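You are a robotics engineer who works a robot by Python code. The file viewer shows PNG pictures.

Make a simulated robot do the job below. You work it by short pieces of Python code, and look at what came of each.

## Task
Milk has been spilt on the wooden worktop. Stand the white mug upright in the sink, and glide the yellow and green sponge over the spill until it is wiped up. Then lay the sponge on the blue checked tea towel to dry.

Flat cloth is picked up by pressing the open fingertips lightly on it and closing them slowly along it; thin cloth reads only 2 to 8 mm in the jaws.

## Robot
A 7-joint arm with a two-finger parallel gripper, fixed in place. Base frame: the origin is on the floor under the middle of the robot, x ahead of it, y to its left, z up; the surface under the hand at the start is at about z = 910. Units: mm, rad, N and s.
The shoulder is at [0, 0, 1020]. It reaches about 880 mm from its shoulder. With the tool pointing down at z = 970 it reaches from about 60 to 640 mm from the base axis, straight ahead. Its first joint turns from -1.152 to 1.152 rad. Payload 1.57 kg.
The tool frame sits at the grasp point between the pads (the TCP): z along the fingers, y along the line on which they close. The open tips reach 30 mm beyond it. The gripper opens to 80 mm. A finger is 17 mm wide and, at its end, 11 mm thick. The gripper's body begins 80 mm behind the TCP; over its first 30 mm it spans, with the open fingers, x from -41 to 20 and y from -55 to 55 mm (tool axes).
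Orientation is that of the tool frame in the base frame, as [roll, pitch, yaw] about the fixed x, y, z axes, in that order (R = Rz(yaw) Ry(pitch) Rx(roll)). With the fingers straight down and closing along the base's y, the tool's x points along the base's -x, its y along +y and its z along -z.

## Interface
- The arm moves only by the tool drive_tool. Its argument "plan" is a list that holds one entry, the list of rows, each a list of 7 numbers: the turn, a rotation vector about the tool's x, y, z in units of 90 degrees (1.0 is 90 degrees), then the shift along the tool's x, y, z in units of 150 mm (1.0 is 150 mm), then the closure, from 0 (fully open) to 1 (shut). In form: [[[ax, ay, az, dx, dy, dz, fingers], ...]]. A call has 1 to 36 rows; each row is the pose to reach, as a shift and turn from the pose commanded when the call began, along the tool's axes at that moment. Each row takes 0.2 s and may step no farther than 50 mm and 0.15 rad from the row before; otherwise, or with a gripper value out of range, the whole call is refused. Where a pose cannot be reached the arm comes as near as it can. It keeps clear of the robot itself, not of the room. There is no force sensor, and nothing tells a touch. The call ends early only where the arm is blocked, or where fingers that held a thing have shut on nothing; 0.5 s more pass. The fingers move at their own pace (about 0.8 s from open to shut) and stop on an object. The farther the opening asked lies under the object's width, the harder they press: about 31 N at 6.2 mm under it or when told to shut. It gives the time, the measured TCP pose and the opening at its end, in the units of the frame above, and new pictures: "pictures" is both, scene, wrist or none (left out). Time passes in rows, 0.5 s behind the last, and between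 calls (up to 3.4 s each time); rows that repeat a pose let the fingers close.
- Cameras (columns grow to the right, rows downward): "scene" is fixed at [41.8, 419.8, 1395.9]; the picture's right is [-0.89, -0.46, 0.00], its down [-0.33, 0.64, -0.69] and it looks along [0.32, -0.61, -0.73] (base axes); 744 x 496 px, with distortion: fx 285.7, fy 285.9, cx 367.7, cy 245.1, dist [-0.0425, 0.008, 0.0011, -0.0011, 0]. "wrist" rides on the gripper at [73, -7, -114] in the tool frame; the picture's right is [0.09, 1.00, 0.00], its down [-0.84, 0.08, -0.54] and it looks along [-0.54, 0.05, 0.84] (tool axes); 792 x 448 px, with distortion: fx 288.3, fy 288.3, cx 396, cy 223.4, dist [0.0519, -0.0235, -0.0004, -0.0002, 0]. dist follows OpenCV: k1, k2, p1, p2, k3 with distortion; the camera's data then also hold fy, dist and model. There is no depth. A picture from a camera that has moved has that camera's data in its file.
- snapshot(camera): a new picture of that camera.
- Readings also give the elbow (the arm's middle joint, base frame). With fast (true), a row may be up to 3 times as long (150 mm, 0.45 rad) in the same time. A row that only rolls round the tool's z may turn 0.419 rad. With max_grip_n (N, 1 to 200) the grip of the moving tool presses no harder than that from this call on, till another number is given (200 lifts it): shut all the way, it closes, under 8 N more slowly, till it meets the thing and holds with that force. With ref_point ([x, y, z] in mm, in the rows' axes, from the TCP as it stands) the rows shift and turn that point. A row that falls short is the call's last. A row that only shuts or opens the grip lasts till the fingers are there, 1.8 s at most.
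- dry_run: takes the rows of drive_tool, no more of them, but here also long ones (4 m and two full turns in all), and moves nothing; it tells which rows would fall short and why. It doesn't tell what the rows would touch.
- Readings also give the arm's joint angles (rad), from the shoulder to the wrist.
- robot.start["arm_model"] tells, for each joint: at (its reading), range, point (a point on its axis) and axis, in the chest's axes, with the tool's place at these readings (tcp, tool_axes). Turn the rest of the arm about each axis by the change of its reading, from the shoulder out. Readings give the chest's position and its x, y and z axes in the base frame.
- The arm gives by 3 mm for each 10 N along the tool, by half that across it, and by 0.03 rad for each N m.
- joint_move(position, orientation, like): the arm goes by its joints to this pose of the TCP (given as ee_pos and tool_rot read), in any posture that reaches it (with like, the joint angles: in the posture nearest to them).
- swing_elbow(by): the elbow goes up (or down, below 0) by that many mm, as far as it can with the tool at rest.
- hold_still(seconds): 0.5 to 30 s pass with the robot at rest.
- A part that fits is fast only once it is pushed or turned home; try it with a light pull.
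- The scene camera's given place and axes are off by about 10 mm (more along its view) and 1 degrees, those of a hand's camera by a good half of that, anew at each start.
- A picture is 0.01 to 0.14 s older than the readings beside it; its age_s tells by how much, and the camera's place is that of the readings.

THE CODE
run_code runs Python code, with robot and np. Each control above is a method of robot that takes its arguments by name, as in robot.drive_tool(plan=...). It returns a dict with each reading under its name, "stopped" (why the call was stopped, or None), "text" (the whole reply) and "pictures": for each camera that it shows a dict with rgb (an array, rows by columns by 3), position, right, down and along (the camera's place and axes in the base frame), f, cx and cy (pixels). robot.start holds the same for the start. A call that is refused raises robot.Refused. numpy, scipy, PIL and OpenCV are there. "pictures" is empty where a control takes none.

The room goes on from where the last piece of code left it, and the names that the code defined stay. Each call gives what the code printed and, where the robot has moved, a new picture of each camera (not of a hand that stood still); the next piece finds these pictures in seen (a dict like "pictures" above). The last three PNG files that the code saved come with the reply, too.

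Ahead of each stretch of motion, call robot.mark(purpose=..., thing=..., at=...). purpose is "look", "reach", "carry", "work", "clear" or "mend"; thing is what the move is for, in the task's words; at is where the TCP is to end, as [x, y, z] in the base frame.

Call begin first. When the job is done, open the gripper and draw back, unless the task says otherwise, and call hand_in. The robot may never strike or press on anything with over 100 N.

Request:
begin()

```text
The code runs in /workdir/runs/start0.
time: 0.0
ee_pos: [440.1, 12.1, 1182.8]
tool_rot: [3.14, -0.002, -3.141]
gripper_width: 80.2
joint angles: [-0.028, 0.384, -0.08, 1.213, 0.0, 1.627, 0.028]
elbow: [152.5, 2.8, 1359.9]
chest position: [-0.3, -0.0, 1019.8]
chest axes: [[1.0, 0.0, 0.0], [0.0, 1.0, 0.0], [0.0, 0.0, 1.0]]
at 0 s; pictures: scene, wrist
```

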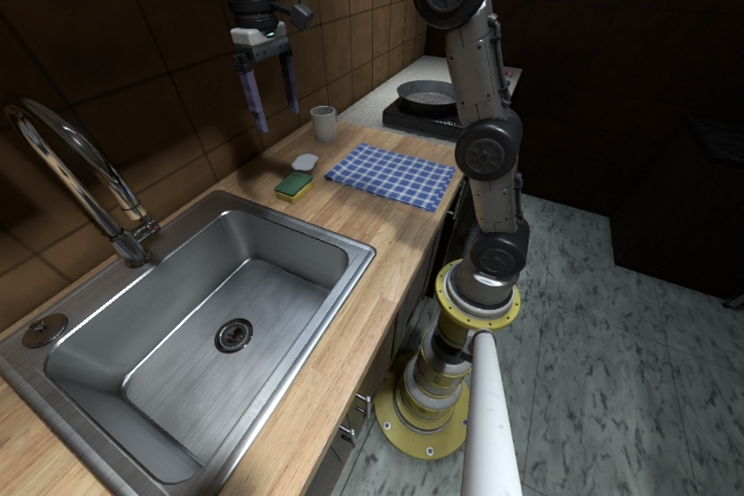

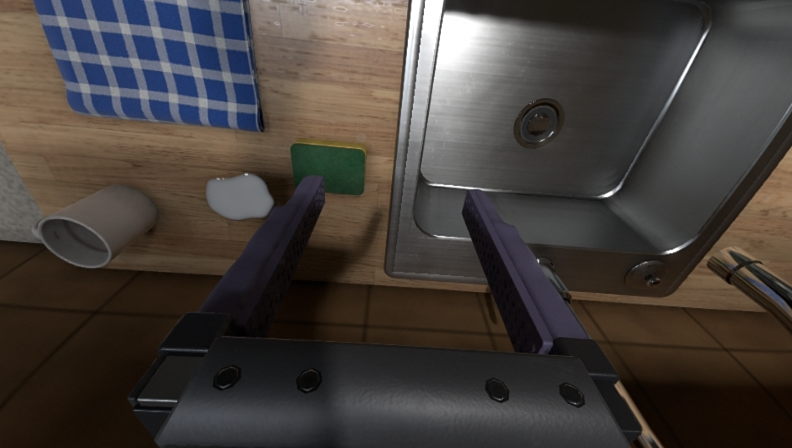

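```python
import cv2, json
from PIL import Image
s=robot.start
print(s.keys())
for k,v in s.items():
    if k!='pictures': print(k, v)
for c,p in s['pictures'].items():
    print(c,{k:(v if k!='rgb' else v.shape) for k,v in p.items()})
print([m for m in dir(robot) if not m.startswith('_')])
def crop(p,box,scale,name):
    im=Image.fromarray(p['rgb']).crop(box)
    im=im.resize((int(im.width*scale),int(im.height*scale)),Image.BICUBIC); im.save(name)
S0=s['pictures']['scene']; W0=s['pictures']['wrist']
crop(S0,(240,80,480,240),5,'a.png')
crop(W0,(0,120,400,320),3.5,'b.png')
```

```text
dict_keys(['stopped', 'text', 'time', 'ee_pos', 'tool_rot', 'gripper_width', 'joint angles', 'elbow', 'chest position', 'chest axes', 'pictures', 'arm_model'])
stopped None
text time: 0.0
ee_pos: [440.1, 12.1, 1182.8]
tool_rot: [3.14, -0.002, -3.141]
gripper_width: 80.2
joint angles: [-0.028, 0.384, -0.08, 1.213, 0.0, 1.627, 0.028]
elbow: [152.5, 2.8, 1359.9]
chest position: [-0.3, -0.0, 1019.8]
chest axes: [[1.0, 0.0, 0.0], [0.0, 1.0, 0.0], [0.0, 0.0, 1.0]]
time 0.0
ee_pos [440.1, 12.1, 1182.8]
tool_rot [3.14, -0.002, -3.141]
gripper_width 80.2
joint angles [-0.028, 0.384, -0.08, 1.213, 0.0, 1.627, 0.028]
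elbow [152.5, 2.8, 1359.9]
chest position [-0.3, -0.0, 1019.8]
chest axes [[1.0, 0.0, 0.0], [0.0, 1.0, 0.0], [0.0, 0.0, 1.0]]
arm_model {'at': [-0.02705, 0.38432, -0.08116, 1.21213, -0.00017, 1.62612, 0.02705], 'range': [[-1.11701, 1.11701], [-1.46608, 2.05949], [-0.45379, 1.65806], [0.03491, 2.56563], [-2.86234, 2.86234], [-2.00713, 2.00713], [-3.00197, 3.00197]], 'point': [[0.0, 0.0, -118.0], [0.0, 0.0, 0.0], [69.3, 1.9, 171.3], [151.8, 4.1, 339.1], [242.9, 6.6, 372.9], [440.0, 11.9, 383.8], [440.0, 11.9, 317.8]], 'axis': [[0.0, 0.0, -1.0], [-0.0271, 0.9996, 0.0], [-0.0271, 0.9996, 0.0], [-0.0271, 0.9996, 0.0], [0.9981, 0.0271, 0.0553], [-0.0271, 0.9996, -0.0001], [0.0001, -0.0001, -1.0]], 'slides': [False, False, False, False, False, False, False], 'tcp': [440.1, 11.9, 162.8], 'tool_axes': [[-1.0, 0.0, -0.0001], [0.0, 1.0, -0.0001], [0.0001, -0.0001, -1.0]]}
scene {'position': array([  41.8,  419.8, 1395.9]), 'right': array([-0.8873, -0.4612,  0.    ]), 'down': array([-0.3346,  0.6438, -0.6881]), 'along': array([ 0.3173, -0.6106, -0.7256]), 'f': 285.7, 'cx': 367.7, 'cy': 245.1, 'fy': 285.9, 'dist': array([-0.0425,  0.008 ,  0.0011, -0.0011,  0.    ]), 'model': 'radial', 'age_s': 0.107, 'rgb': (496, 744, 3)}
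wrist {'position': array([ 365.8,    4.7, 1298.4]), 'right': array([-9.170e-02,  9.958e-01,  4.000e-04]), 'down': array([0.8365, 0.0767, 0.5427]), 'along': array([ 0.5404,  0.0501, -0.8399]), 'f': 288.3, 'cx': 396.0, 'cy': 223.4, 'fy': 288.3, 'dist': array([ 0.0519, -0.0235, -0.0004, -0.0002,  0.    ]), 'model': 'radial', 'age_s': 0.112, 'rgb': (448, 792, 3)}
['Refused', 'start']
at 0 s; pictures: a.png, b.png
```

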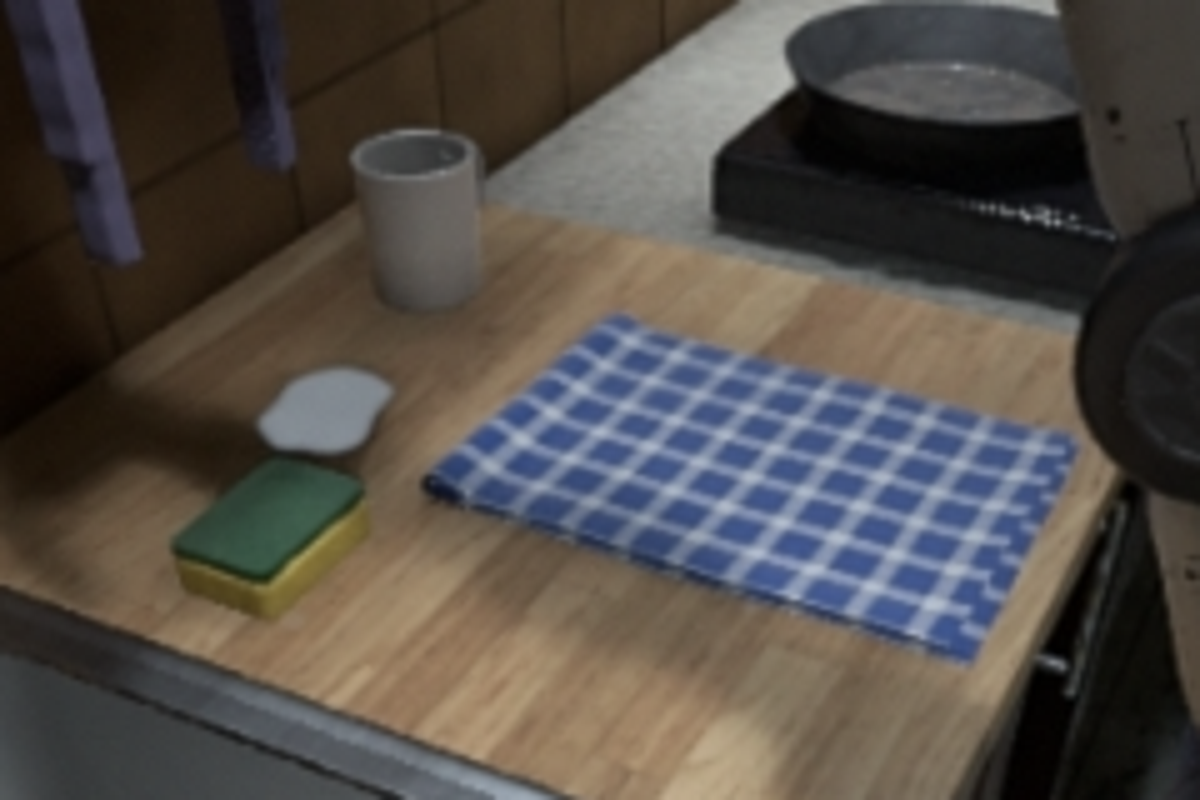

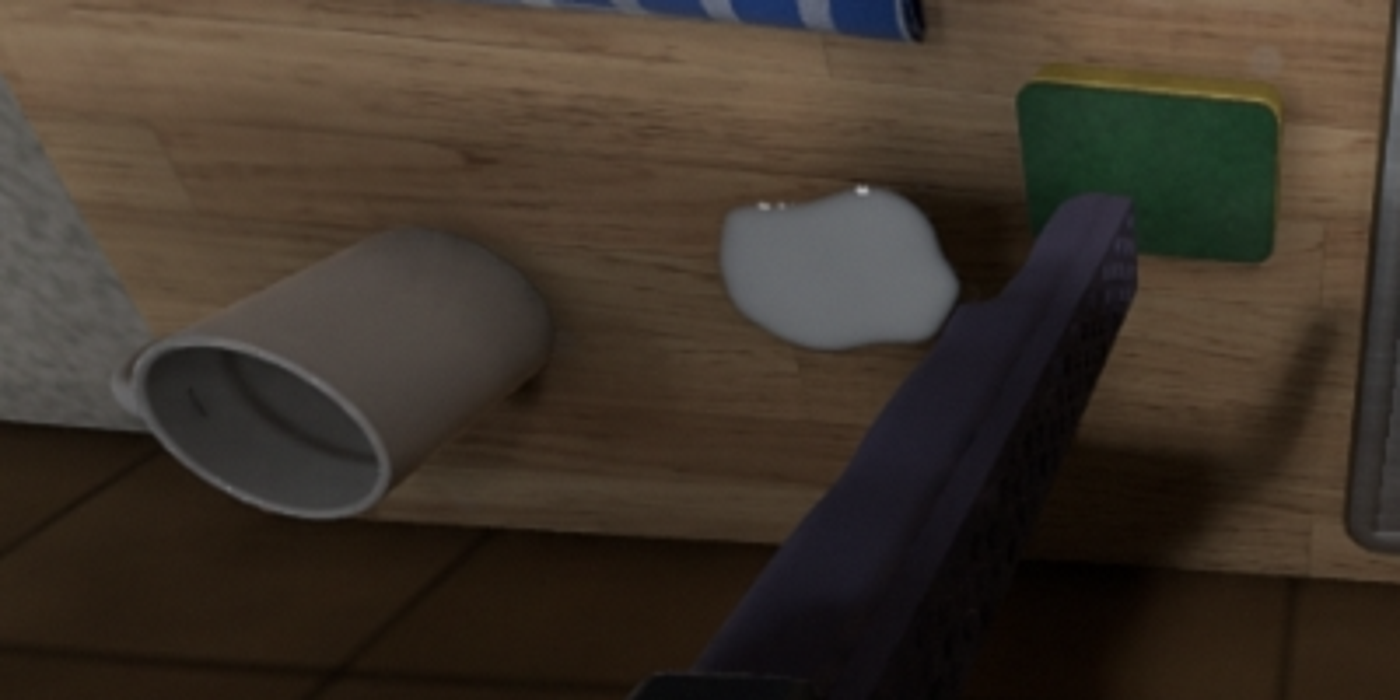

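```python
from scipy.spatial.transform import Rotation as Rot
from scipy.optimize import least_squares
np.set_printoptions(precision=2,suppress=True,linewidth=150)
def KK(p): return np.array([[p['f'],0,p['cx']],[0,p.get('fy',p['f']),p['cy']],[0,0,1.]])
def RR(p):
    R=np.array([p['right'],p['down'],p['along']],float); U,_,Vt=np.linalg.svd(R); return U@Vt
def ray(p,uv):
    uv=np.array(uv,float).reshape(-1,1,2)
    n=cv2.undistortPointsIter(uv,KK(p),np.array(p['dist'],float),None,None,(3,100,1e-9)).reshape(-1,2)
    d=np.c_[n,np.ones(len(n))]@RR(p)
    return d/np.linalg.norm(d,axis=1)[:,None]
def onz(p,uv,z):
    d=ray(p,uv); o=np.array(p['position'],float)
    return o+d*((z-o[2])/d[:,2])[:,None]
def proj(p,X):
    X=np.array(X,float).reshape(-1,3); C=(X-np.array(p['position']))@RR(p).T
    return cv2.projectPoints(C,np.zeros(3),np.zeros(3),KK(p),np.array(p['dist'],float))[0].reshape(-1,2)
def tri(*obs):
    A=np.zeros((3,3));b=np.zeros(3)
    for p,uv in obs:
        d=ray(p,uv)[0];M=np.eye(3)-np.outer(d,d);A+=M;b+=M@np.array(p['position'])
    X=np.linalg.solve(A,b)
    return X,[round(float(np.linalg.norm(np.cross(X-p['position'],ray(p,uv)[0]))),1) for p,uv in obs]
def sa(x,y): return (240+x/5-.5,80+y/5-.5)
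def wb(x,y): return (x/3.5-.5,120+y/3.5-.5)
print('towel corner',tri((S0,sa(425,488)),(W0,wb(922,40))))
print('towel corner2',tri((S0,sa(620,315)),(W0,(71,110))))
print('sponge c near sink/robot',tri((S0,sa(262,582)),(W0,wb(1280,108))))
print('sponge c near sink/wall',tri((S0,sa(168,548)),(W0,wb(1272,264))))
print('sponge c far/robot',tri((S0,sa(368,485)),(W0,wb(1015,82))))
print('drain',tri((S0,(233.5,335)),(W0,(538.5,123))))
print('mug rim c',tri((S0,sa(414,154)),(W0,wb(265,425))))
print('spill c',tri((S0,sa(325,410)),(W0,wb(835,270))))
print('spill wrist',onz(W0,[wb(*q) for q in [(725,215),(722,260),(760,325),(830,350),(930,335),(958,290),(915,205),(870,187),(800,205)]],910))
print('spill scene',onz(S0,[sa(*q) for q in [(258,425),(275,447),(330,455),(365,440),(393,392),(350,367),(300,377)]],910))
print('wall',onz(W0,[(0,241),(200,274),(380,285),(700,308)],910))
crop(S0,(0,80,400,496),3,'a.png')
crop(W0,(370,0,792,330),3.3,'b.png')
```

```text
towel corner (array([ 478.96, -149.29,  935.36]), [1.0, 1.0])
towel corner2 (array([ 470.75, -363.48,  944.46]), [6.3, 6.3])
sponge c near sink/robot (array([488.48, -20.84, 950.5 ]), [2.2, 2.2])
sponge c near sink/wall (array([550.96, -21.73, 950.42]), [2.9, 2.9])
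sponge c far/robot (array([ 484.31, -109.54,  958.96]), [1.2, 1.2])
drain (array([483.36, 287.17, 732.42]), [2.6, 2.6])
mug rim c (array([ 572.96, -303.19, 1055.21]), [0.4, 0.4])
spill c (array([ 577.92, -195.18,  935.8 ]), [3.4, 3.4])
spill wrist [[ 568.18 -250.27  910.  ]
 [ 589.55 -256.91  910.  ]
 [ 620.83 -249.03  910.  ]
 [ 631.33 -221.69  910.  ]
 [ 619.22 -176.66  910.  ]
 [ 594.87 -161.27  910.  ]
 [ 556.07 -173.05  910.  ]
 [ 549.79 -189.68  910.  ]
 [ 560.64 -219.21  910.  ]]
spill scene [[ 638.91 -193.25  910.  ]
 [ 612.64 -176.99  910.  ]
 [ 575.91 -185.19  910.  ]
 [ 566.52 -209.71  910.  ]
 [ 584.65 -267.47  910.  ]
 [ 629.89 -281.91  910.  ]
 [ 652.17 -255.45  910.  ]]
wall [[ 709.67 -615.74  910.  ]
 [ 753.66 -307.74  910.  ]
 [ 753.94   10.78  910.  ]
 [ 754.84  625.43  910.  ]]
at 0 s; pictures: a.png, b.png
```

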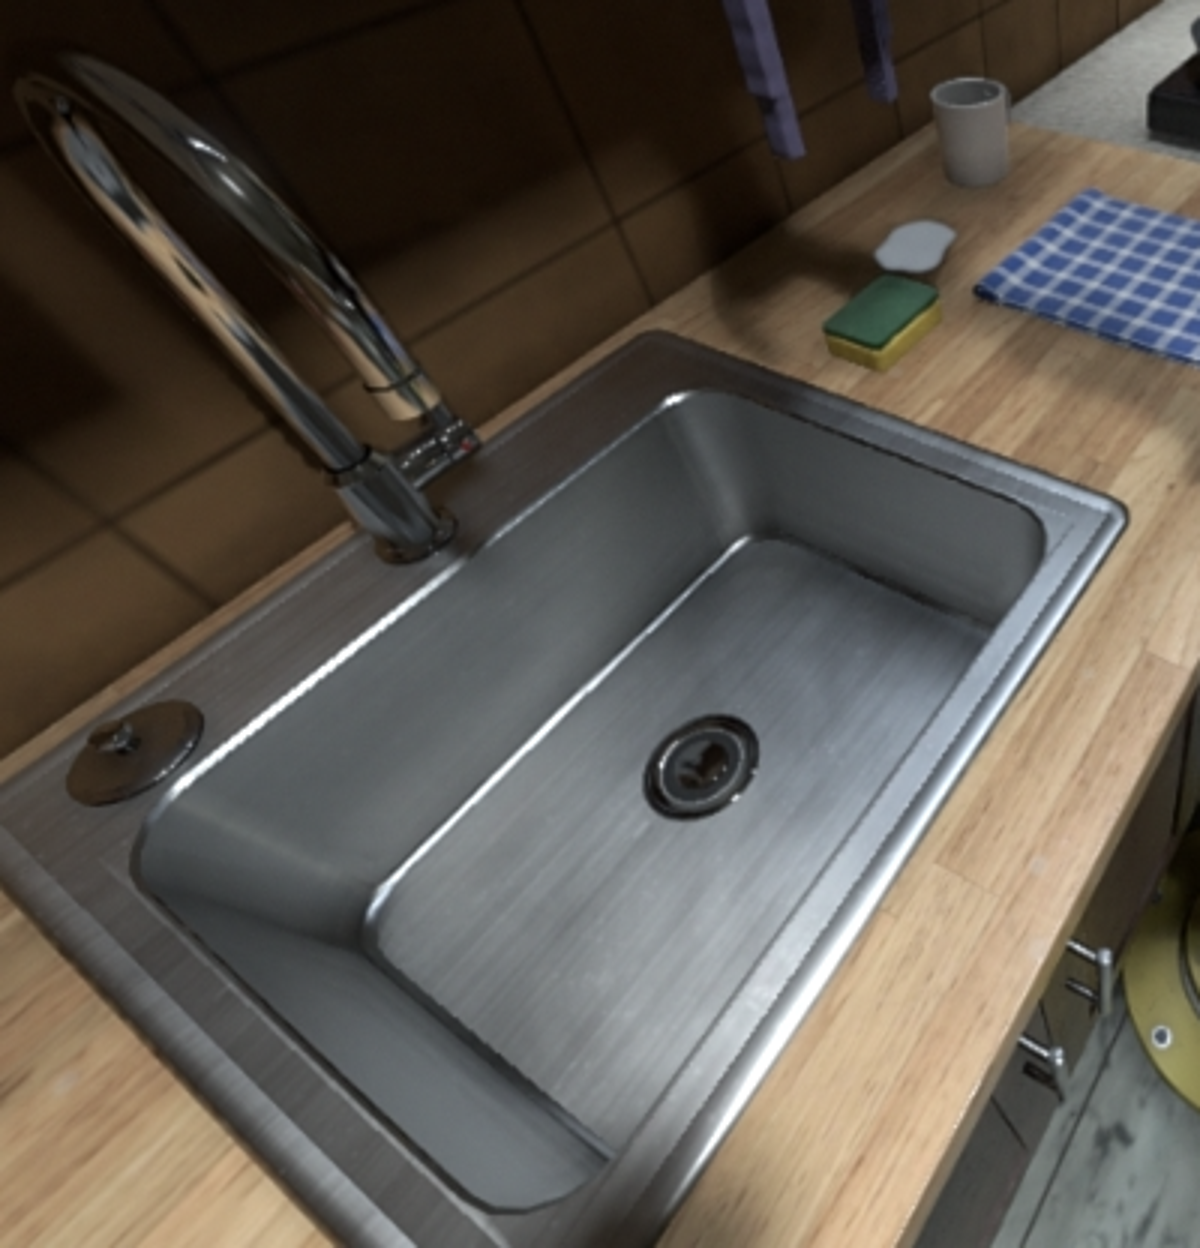

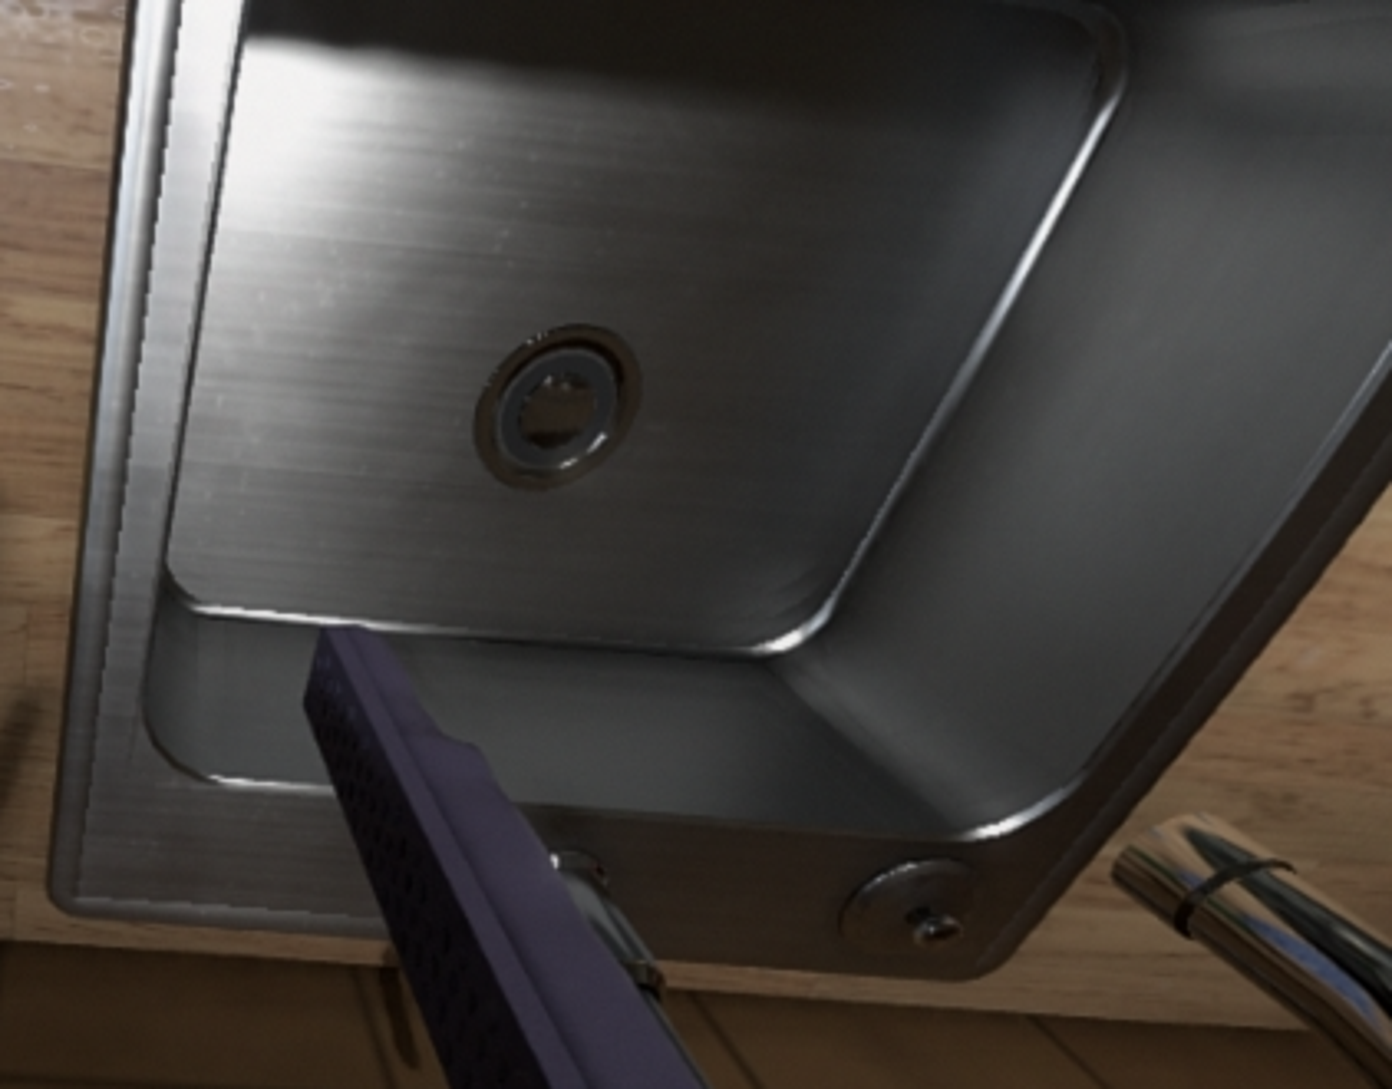

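```python
def topdown(p,z,xr,yr,res=1.0,gain=1.0):
    xs=np.arange(xr[1],xr[0],-res); ys=np.arange(yr[1],yr[0],-res)
    X,Y=np.meshgrid(xs,ys,indexing='ij')
    P=np.c_[X.ravel(),Y.ravel(),np.full(X.size,z)]
    C=(P-np.array(p['position']))@RR(p).T
    x=C[:,0]/C[:,2];y=C[:,1]/C[:,2];r2=x*x+y*y
    k1,k2,p1,p2,k3=p['dist']
    f=1+k1*r2+k2*r2*r2
    u=(x*f+2*p1*x*y+p2*(r2+2*x*x))*p['f']+p['cx']; v=(y*f+p1*(r2+2*y*y)+2*p2*x*y)*p['fy']+p['cy']
    bad=(C[:,2]<1)|(r2>3.0); u[bad]=-10
    im=cv2.remap(p['rgb'],u.reshape(X.shape).astype('f4'),v.reshape(X.shape).astype('f4'),cv2.INTER_CUBIC)
    return np.clip(im*gain,0,255).astype('u1')
def grid(im,xr,yr,res,step=100):
    im=im.copy()
    for x in np.arange(np.ceil(xr[0]/step)*step,xr[1],step):
        r=int((xr[1]-x)/res); cv2.line(im,(0,r),(im.shape[1],r),(0,255,255),1); cv2.putText(im,str(int(x)),(2,r-2),0,.45,(255,255,0),1)
    for y in np.arange(np.ceil(yr[0]/step)*step,yr[1],step):
        c=int((yr[1]-y)/res); cv2.line(im,(c,0),(c,im.shape[0]),(0,255,255),1); cv2.putText(im,str(int(y)),(c+2,12),0,.45,(255,255,0),1)
    return im
xr,yr=(100,800),(-600,700)
Image.fromarray(grid(topdown(S0,910,xr,yr,1,1.3),xr,yr,1)).save('a.png')
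Image.fromarray(grid(topdown(W0,910,xr,yr,1,1.6),xr,yr,1)).save('b.png')
crop(S0,(210,0,350,150),8,'c.png')
```

```text
at 0 s; pictures: a.png, b.png, c.png
```

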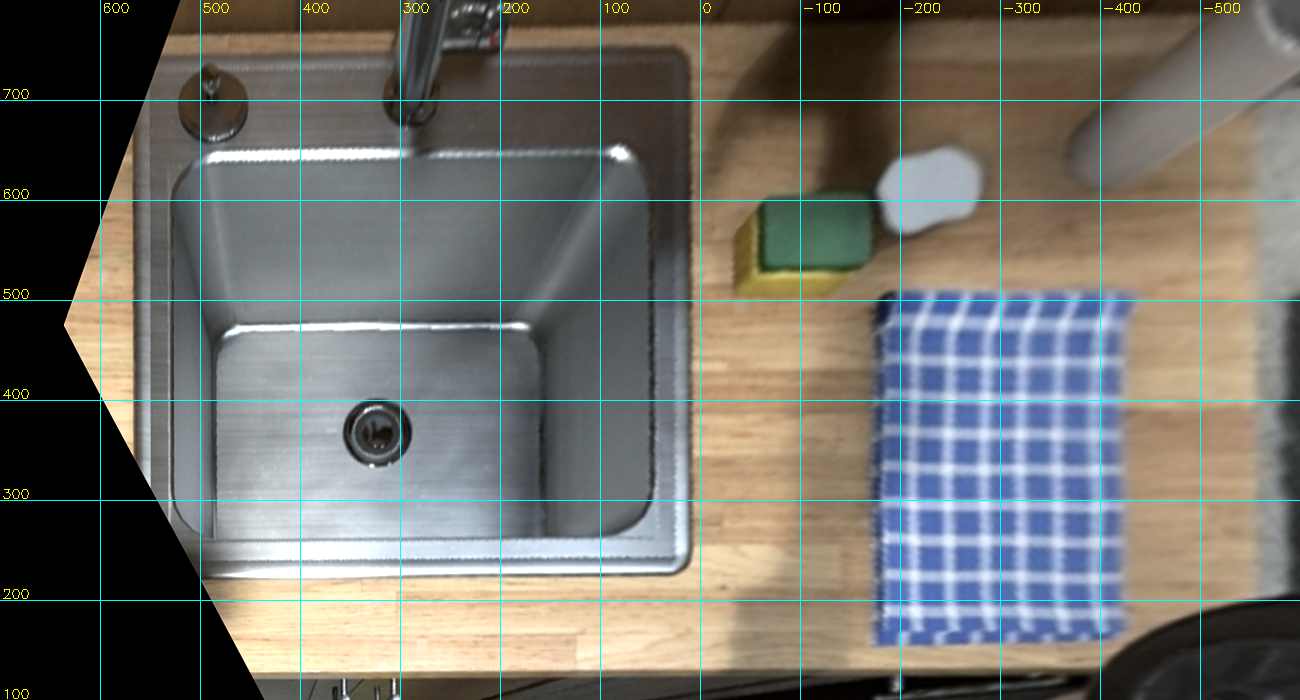

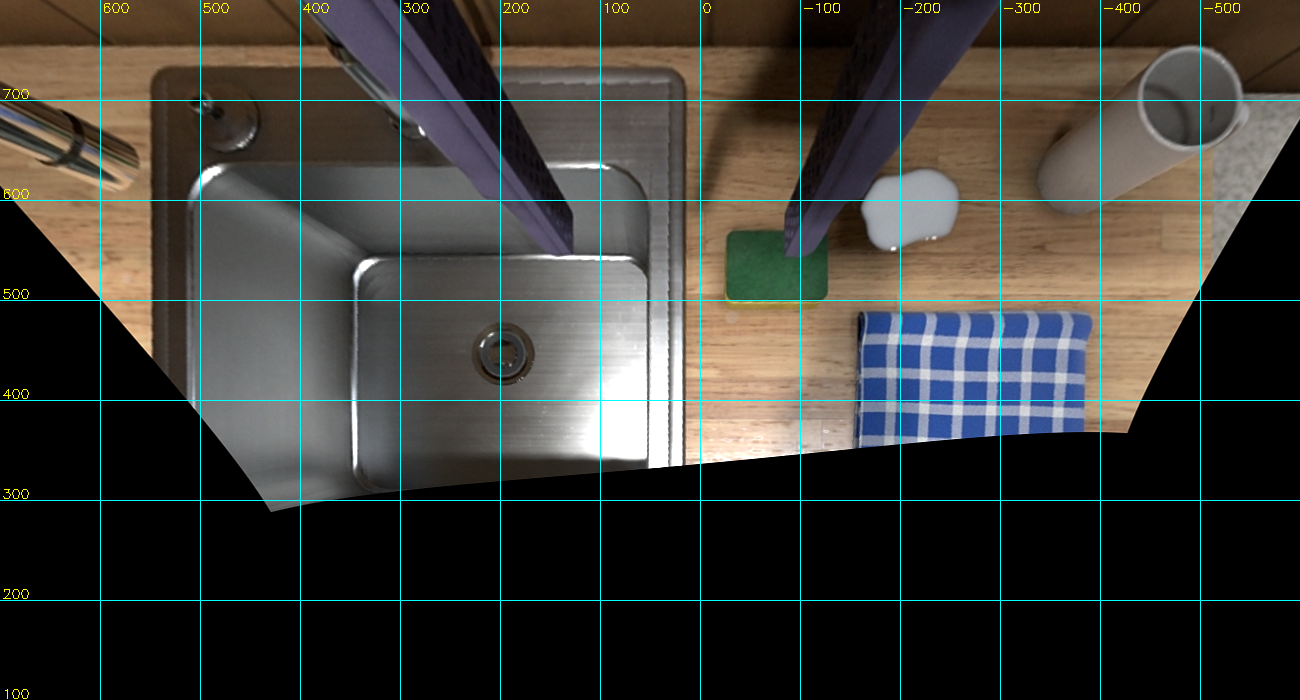

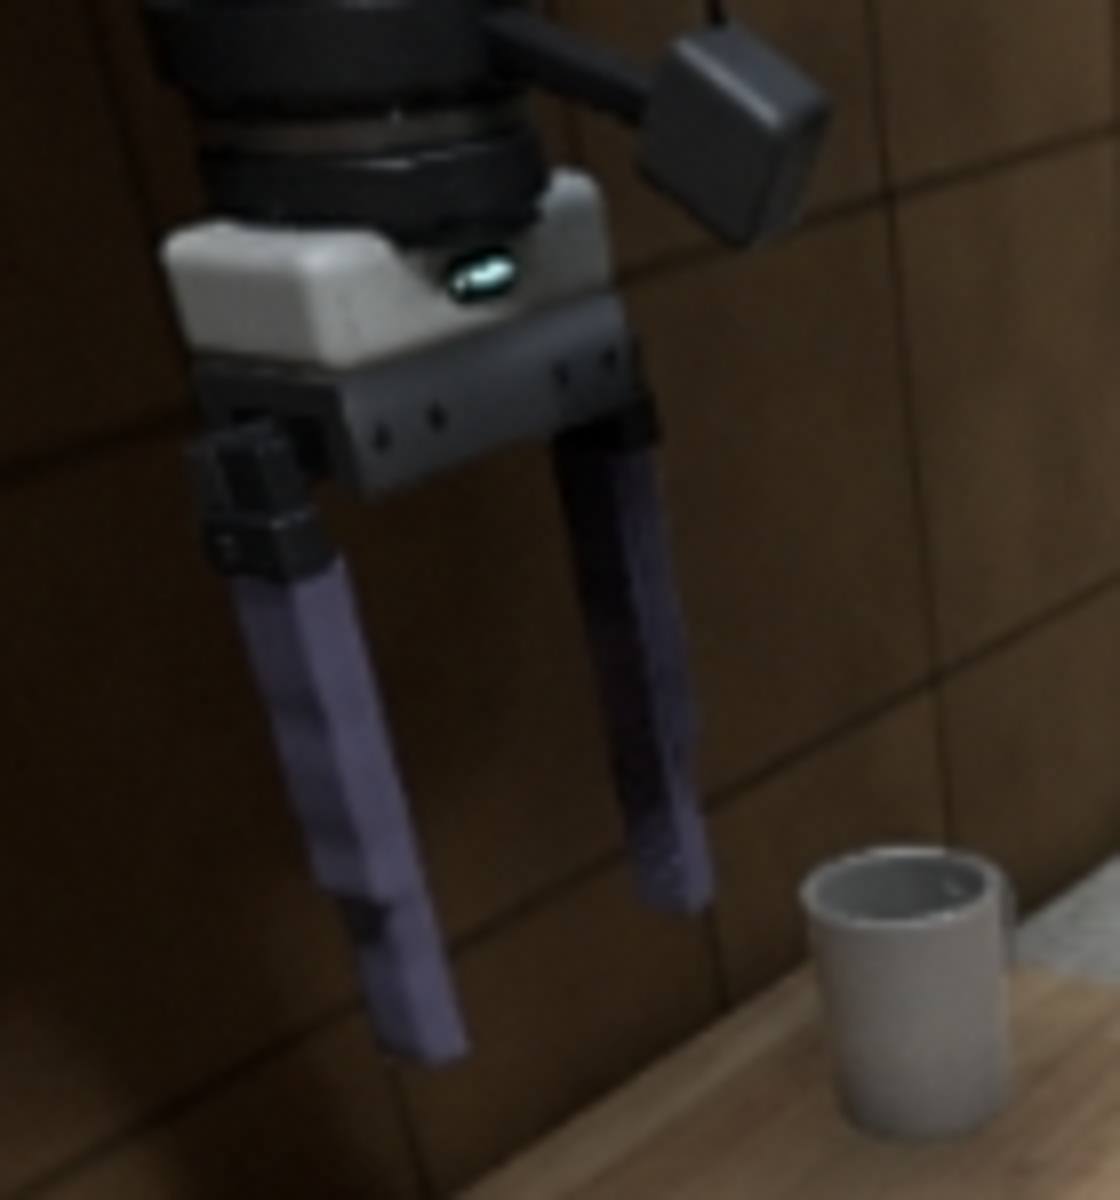

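```python
def Rof(r): return Rot.from_euler('xyz',r['tool_rot']).as_matrix()
def toolpts(r,P): return np.array(r['ee_pos'])+np.array(P,float)@Rof(r).T
tips=[[8.5,40,30],[-8.5,40,30],[8.5,51,30],[-8.5,51,30],[8.5,-40,30],[-8.5,-40,30],[8.5,-51,30],[-8.5,-51,30]]
def crop(p,box,scale,name,pts=None,gain=1.0,gamma=1.0):
    a=np.clip(((p['rgb']/255.)**gamma)*255*gain,0,255).astype('u1')
    im=Image.fromarray(a).crop(box)
    im=np.array(im.resize((int(im.width*scale),int(im.height*scale)),Image.BICUBIC))
    if pts is not None:
        for u,v in pts: cv2.circle(im,(int((u+.5-box[0])*scale),int((v+.5-box[1])*scale)),2,(255,0,0),-1)
    Image.fromarray(im).save(name)
crop(W0,(270,160,520,260),6,'a.png',proj(W0,toolpts(s,tips)),1.3,.7)
crop(S0,(240,80,350,150),12,'b.png',proj(S0,toolpts(s,tips)),1.3,.7)
ang=np.linspace(0,2*np.pi,40)
P=[[0,0,z] for z in range(0,1021,60)]+[[150*np.cos(a),150*np.sin(a),0] for a in ang]+[[0,y,1020] for y in range(-100,101,20)]+[[69.3,y,1191.3] for y in range(-100,101,20)]
crop(S0,(350,100,560,470),3.5,'c.png',proj(S0,P),1.1,.7)
```

```text
at 0 s; pictures: a.png, b.png, c.png
```

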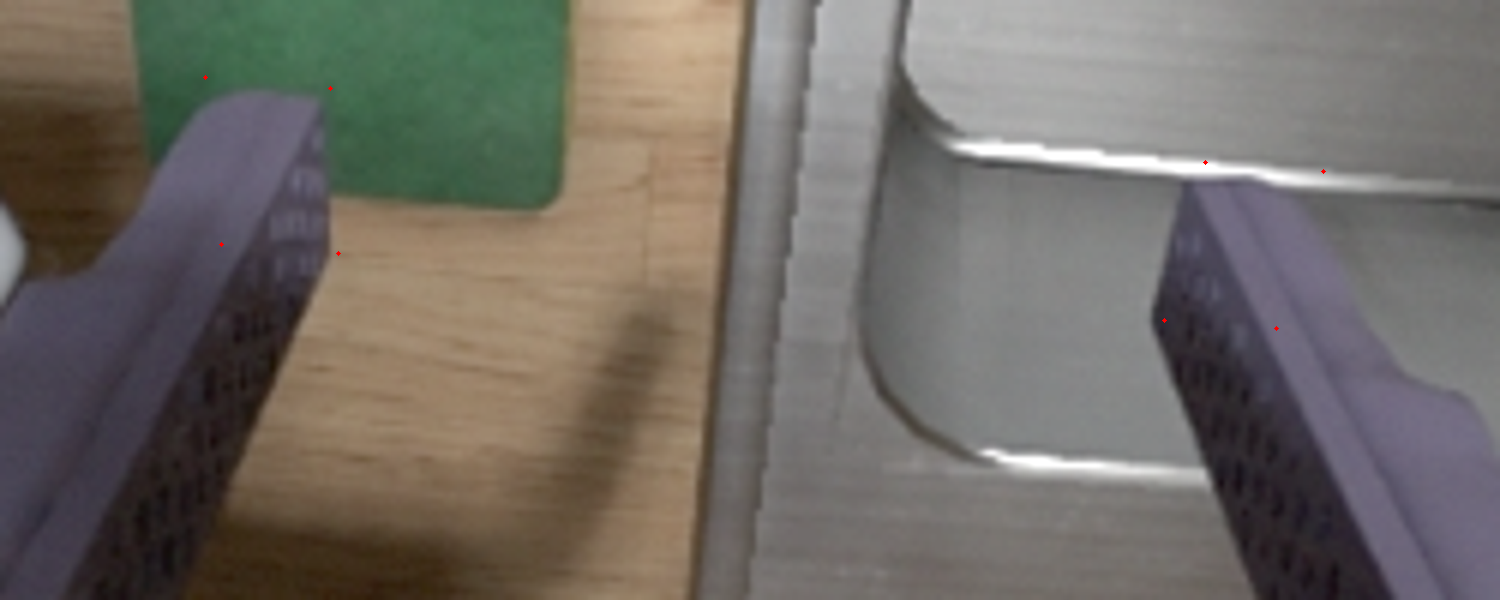

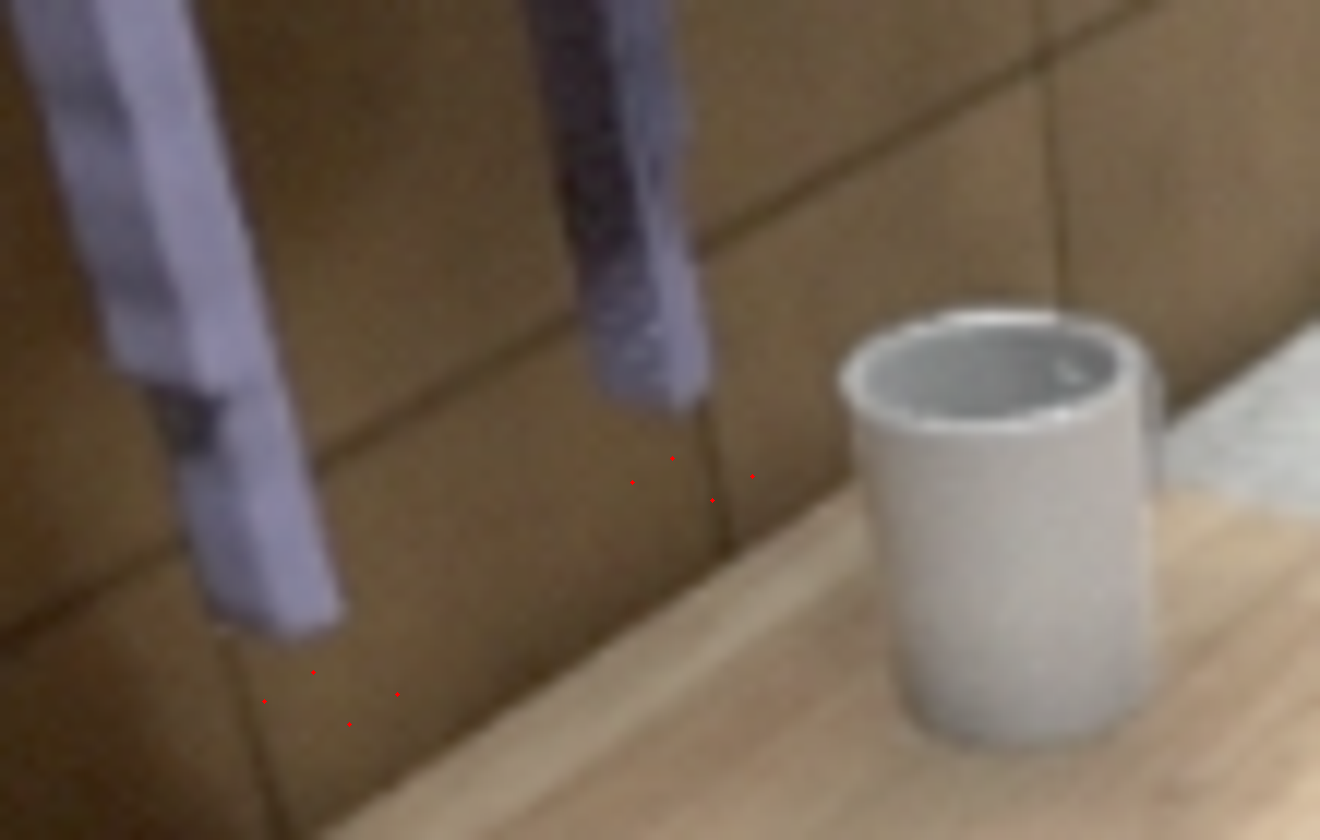

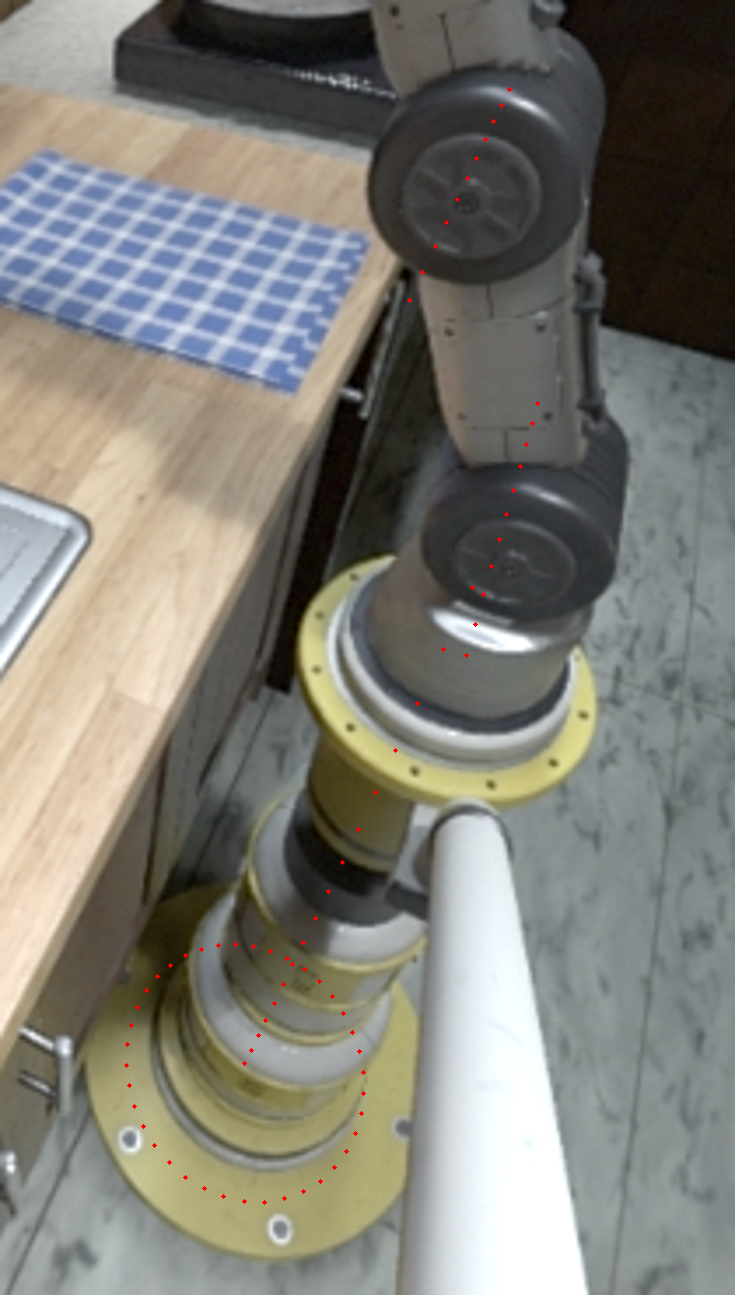

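```python
def cp(box,sc): return lambda x,y:(box[0]+x/sc-.5,box[1]+y/sc-.5)
sb=cp((240,80),12); sc_=cp((350,100),3.5); wa=cp((270,160),6)
def td(p,c,r): return proj(p,[800-r,700-c,910])[0]
def corr(p,d):
    R=RR(p); q=dict(p); q['position']=np.array(p['position'])+R.T@d[3:6]
    R2=Rot.from_rotvec(d[:3]).as_matrix()@R
    q['right'],q['down'],q['along']=R2; return q
Stip=[([8.5,40,30],sb(347,615)),([8.5,50,30],sb(290,642)),([-8.5,50,30],sb(212,620)),([8.5,-40,30],sb(678,415)),([-8.5,-40,30],sb(597,397))]
Wtip=[([8.2,-40,30],wa(322,97)),([-8.2,-40,30],wa(331,252)),([8.2,40,30],wa(1187,180)),([-8.2,40,30],wa(1151,320))]
bolts=[sc_(*q) for q in [(356,577),(319,616),(317,669),(351,728),(415,771),(490,785),(553,763),(583,715),(578,657)]]
bb=[sc_(*q) for q in [(130,1139),(280,1228),(403,1128)]]
common=[(td(S0,691,46),td(W0,686,68),2),(td(S0,134,54),td(W0,151,66),2),(td(S0,377,432),td(W0,503,353),None),(td(S0,213,106),td(W0,226,118),6),
 (td(S0,929,189),td(W0,910,209),1),(td(S0,1132,294),td(W0,1092,315),6),(td(S0,882,293),td(W0,858,312),4),(td(S0,760,272),td(W0,727,302),None),(td(S0,762,196),td(W0,726,231),None),(td(S0,871,270),td(W0,828,301),None)]
def res(x):
    S=corr(S0,x[:6]);W=corr(W0,x[6:12]);z0=x[12];r=[]
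    r+=list(x[:3]/.015)+list(x[3:6]/[8,8,16])+list(x[6:9]/.008)+list(x[9:12]/[4,4,8])+[(z0-910)/6]
    for P,uv in Stip: r+=list((proj(S,toolpts(s,[P]))[0]-uv)/.8)
    for P,uv in Wtip: r+=list((proj(W,toolpts(s,[P]))[0]-uv)/1.2)
    ax=np.array([-.0271,.9996,0])
    r+=list((proj(S,np.array([69.3,1.9,1191.3])+ax*x[13])[0]-sc_(467,203))/.7)
    r+=list((proj(S,np.array([0,0,1020])+ax*x[14])[0]-sc_(511,568))/.7)
    for i,uv in enumerate(bolts):
        a=x[17]+i*np.pi/6; r+=list((proj(S,[x[15]*np.cos(a),x[15]*np.sin(a),x[16]])[0]-uv)/.6)
    for i,uv in enumerate(bb):
        a=x[19]+i*np.pi/3; r+=list((proj(S,[x[18]*np.cos(a),x[18]*np.sin(a),20])[0]-uv)/1)
    for i,(a,b,dz) in enumerate(common):
        X=x[20+3*i:23+3*i]; r+=list((proj(S,X)[0]-a)/.8)+list((proj(W,X)[0]-b)/.8)
        if dz is not None: r.append((X[2]-z0-dz)/2)
    return np.array(r)
x0=np.r_[np.zeros(12),910,40,40,90,880,-.8,190,.5,np.concatenate([tri((S0,a),(W0,b))[0] for a,b,_ in common])]
f=least_squares(res,x0,x_scale='jac')
x=f.x; print(np.degrees(x[:3]),x[3:6],np.degrees(x[6:9]),x[9:12],x[12:20]); print(x[20:].reshape(-1,3)); print(f.fun)
dS,dW=x[:6],x[6:12]; Z=x[12]
S0c,W0c=corr(S0,dS),corr(W0,dW)
Image.fromarray(grid(topdown(S0c,Z,xr,yr,1,1.3),xr,yr,1)).save('a.png')
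Image.fromarray(grid(topdown(W0c,Z,xr,yr,1,1.6),xr,yr,1)).save('b.png')
crop(W0,(20,175,170,280),9,'c.png',None,1.4,.8)
```

```text
[ 0.9   0.34 -0.35] [ 2.33 -2.88 19.33] [ 0.08 -0.23 -0.05] [ 0.43 -0.54 -2.4 ] [907.71  43.4   47.09  80.12 876.81  -0.52 187.05   1.03]
[[ 733.26   16.63  909.29]
 [ 736.03  556.67  910.53]
 [ 482.35  287.71  734.37]
 [ 681.32  478.31  912.75]
 [ 591.52 -209.2   908.38]
 [ 483.07 -386.69  913.61]
 [ 486.59 -155.73  912.46]
 [ 488.82  -23.28  934.59]
 [ 553.97  -21.98  937.9 ]
 [ 488.54 -117.62  937.04]]
[ 1.05  0.39 -0.41  0.29 -0.36  1.21  0.17 -0.49 -0.11  0.11 -0.14 -0.3  -0.38 -0.09 -0.06  1.1   0.07  0.13  0.04 -0.18 -0.37 -0.38 -0.37  0.4
  0.32  0.24  0.64 -0.14 -1.13 -0.41  0.19 -0.06 -0.02 -0.06 -0.01 -0.36 -0.15  0.71 -0.44  0.12  0.28 -0.26 -0.29 -0.26  0.05  0.34 -0.03  0.38
  0.25  0.49  0.19 -1.15  0.13  0.28  0.3  -0.09  0.2  -0.32  0.26  0.12 -0.35  0.18  0.01 -0.21  0.22  0.45 -0.16  0.33  0.41 -0.35 -0.07 -0.13
 -0.27  0.19 -0.16  0.32  0.28 -0.48  0.32 -0.43  0.18  0.04 -0.16 -0.18 -0.07 -0.01 -0.05 -0.05  0.08  0.77 -0.17  0.14  0.37 -0.03 -0.   -0.01
 -0.01  0.04  0.01  0.01  0.02 -1.24  0.11 -0.3  -0.42]
at 0 s; pictures: a.png, b.png, c.png
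```

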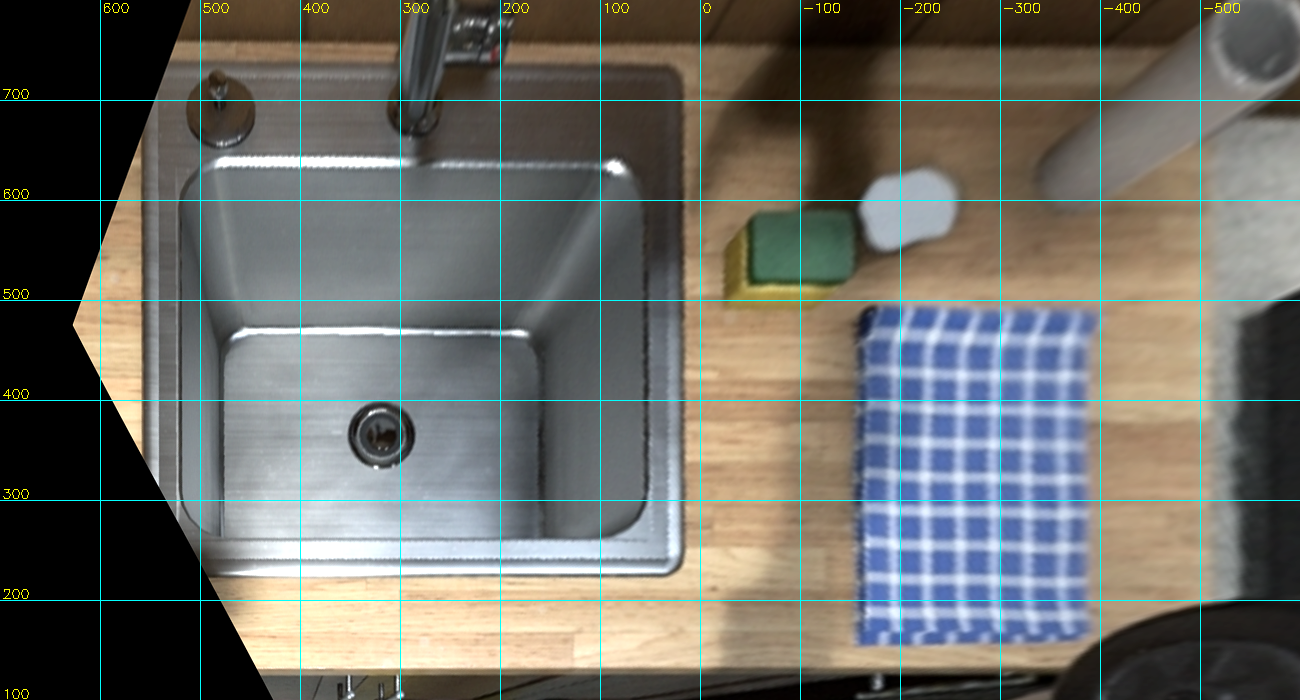

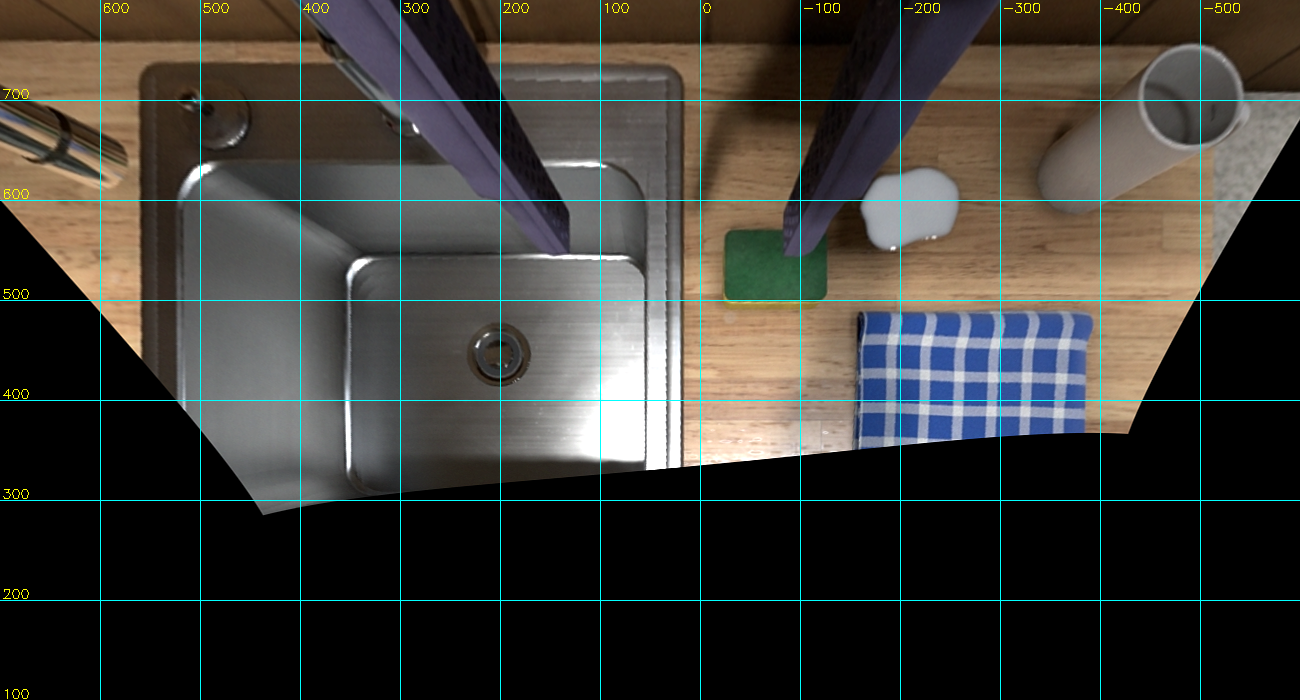

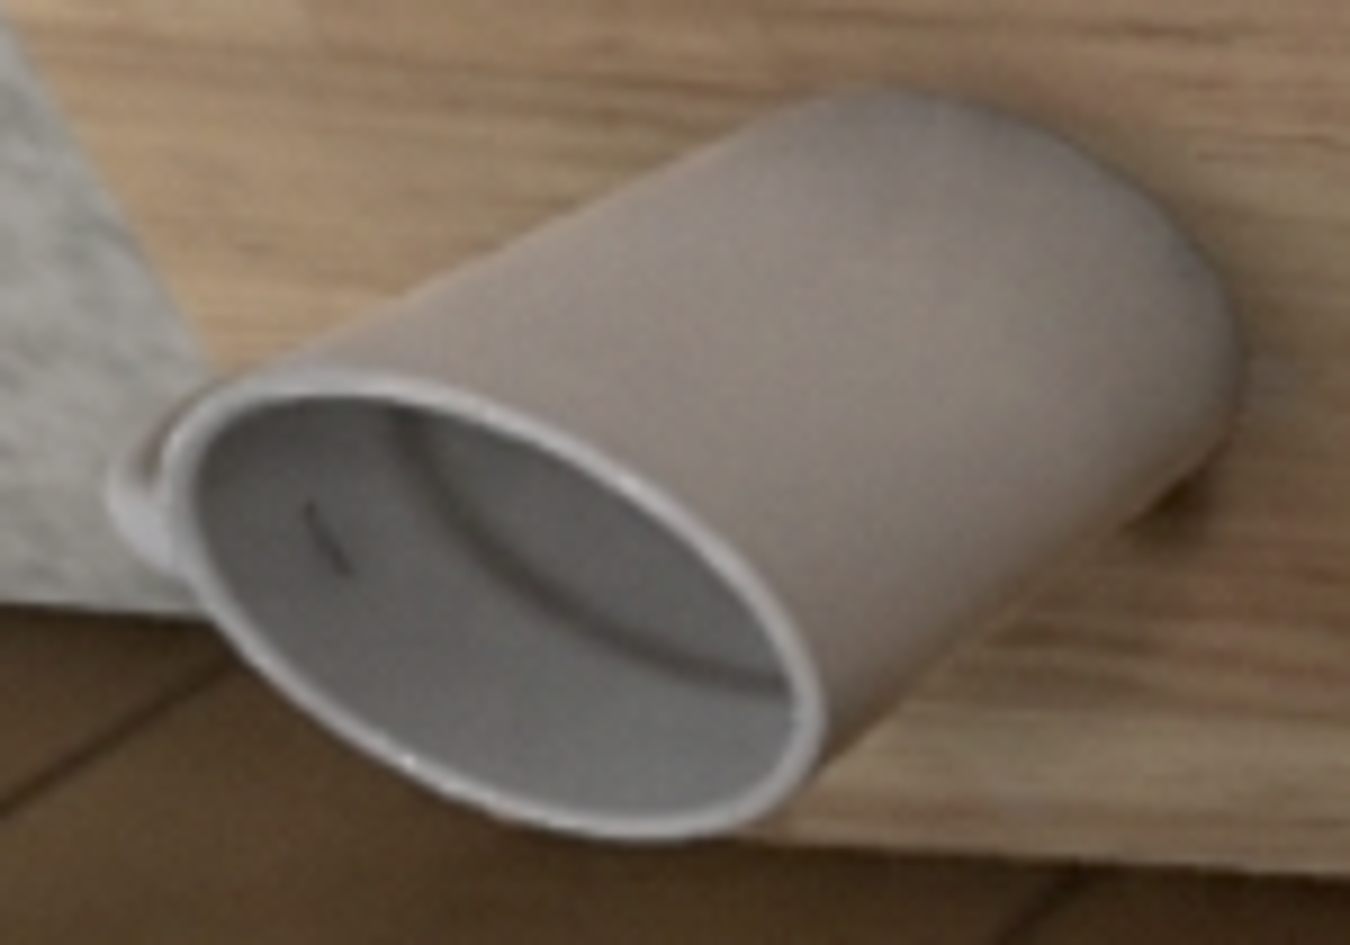

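```python
wc=cp((20,175),9)
rimW=[wc(*q) for q in [(160,480),(190,410),(330,368),(480,395),(620,460),(760,580),(826,720),(790,800),(650,842),(500,820),(330,735),(210,620)]]
rimS=[sb(*q) for q in [(840,378),(880,330),(1000,306),(1100,322),(1143,365),(1100,415),(990,436),(880,420)]]
def circ(P):
    A=np.c_[2*P[:,:2],np.ones(len(P))]; c=np.linalg.lstsq(A,(P[:,:2]**2).sum(1),rcond=None)[0]
    r=np.sqrt(c[2]+c[0]**2+c[1]**2); return np.r_[c[:2],r,np.std(np.linalg.norm(P[:,:2]-c[:2],axis=1))]
for z in (990,995,1000,1005,1010):
    print(z,circ(onz(W0c,rimW,z)),circ(onz(S0c,rimS,z)))
baseW=[wc(*q) for q in [(800,103),(880,88),(1000,120),(1130,190),(1220,285),(1245,360),(1225,440)]]
for z in (910,914,918): print(z,circ(onz(W0c,baseW,z)))
s3=cp((0,80),3); w3=cp((370,0),3.3)
print('spout',tri((S0c,s3(412,410)),(W0c,w3(1135,855))))
print('spout ring',tri((S0c,s3(392,375)),(W0c,w3(1235,895))))
print('floor corner far right',tri((S0c,s3(765,541)),(W0c,w3(180,592))))
print('floor corner far left',tri((S0c,s3(380,925)),(W0c,w3(800,630))))
print('floor', onz(W0c,[w3(400,622),w3(700,645),w3(900,480),w3(1080,150)],735), onz(S0c,[s3(900,587),s3(600,678),s3(480,1050)],735))
crop(S0,(205,308,265,362),14,'a.png'); crop(W0,(505,90,575,155),12,'b.png',None,1.5,.8)
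```

```text
990 [ 632.51 -386.77   42.36    0.67] [ 638.91 -394.48   44.26    1.54]
995 [ 628.18 -380.45   41.68    0.66] [ 631.39 -384.33   43.7     1.52]
1000 [ 623.85 -374.14   41.      0.65] [ 623.88 -374.18   43.13    1.5 ]
1005 [ 619.52 -367.82   40.31    0.64] [ 616.36 -364.03   42.57    1.48]
1010 [ 615.19 -361.51   39.63    0.62] [ 608.84 -353.88   42.01    1.46]
910 [ 624.01 -373.46   38.32    0.38]
914 [ 621.34 -369.58   37.93    0.37]
918 [ 618.67 -365.7    37.53    0.37]
spout (array([ 498.95,  286.17, 1109.1 ]), [0.6, 0.6])
spout ring (array([ 492.65,  285.02, 1132.33]), [1.3, 1.3])
floor corner far right (array([604.35,  86.47, 736.94]), [6.2, 6.2])
floor corner far left (array([600.99, 491.01, 736.75]), [1.4, 1.4])
floor [[619.46 236.25 735.  ]
 [619.06 435.3  735.  ]
 [503.72 502.83 735.  ]
 [336.39 501.05 735.  ]] [[445.05  68.05 735.  ]
 [621.24 269.88 735.  ]
 [465.91 506.67 735.  ]]
at 0 s; pictures: a.png, b.png
```

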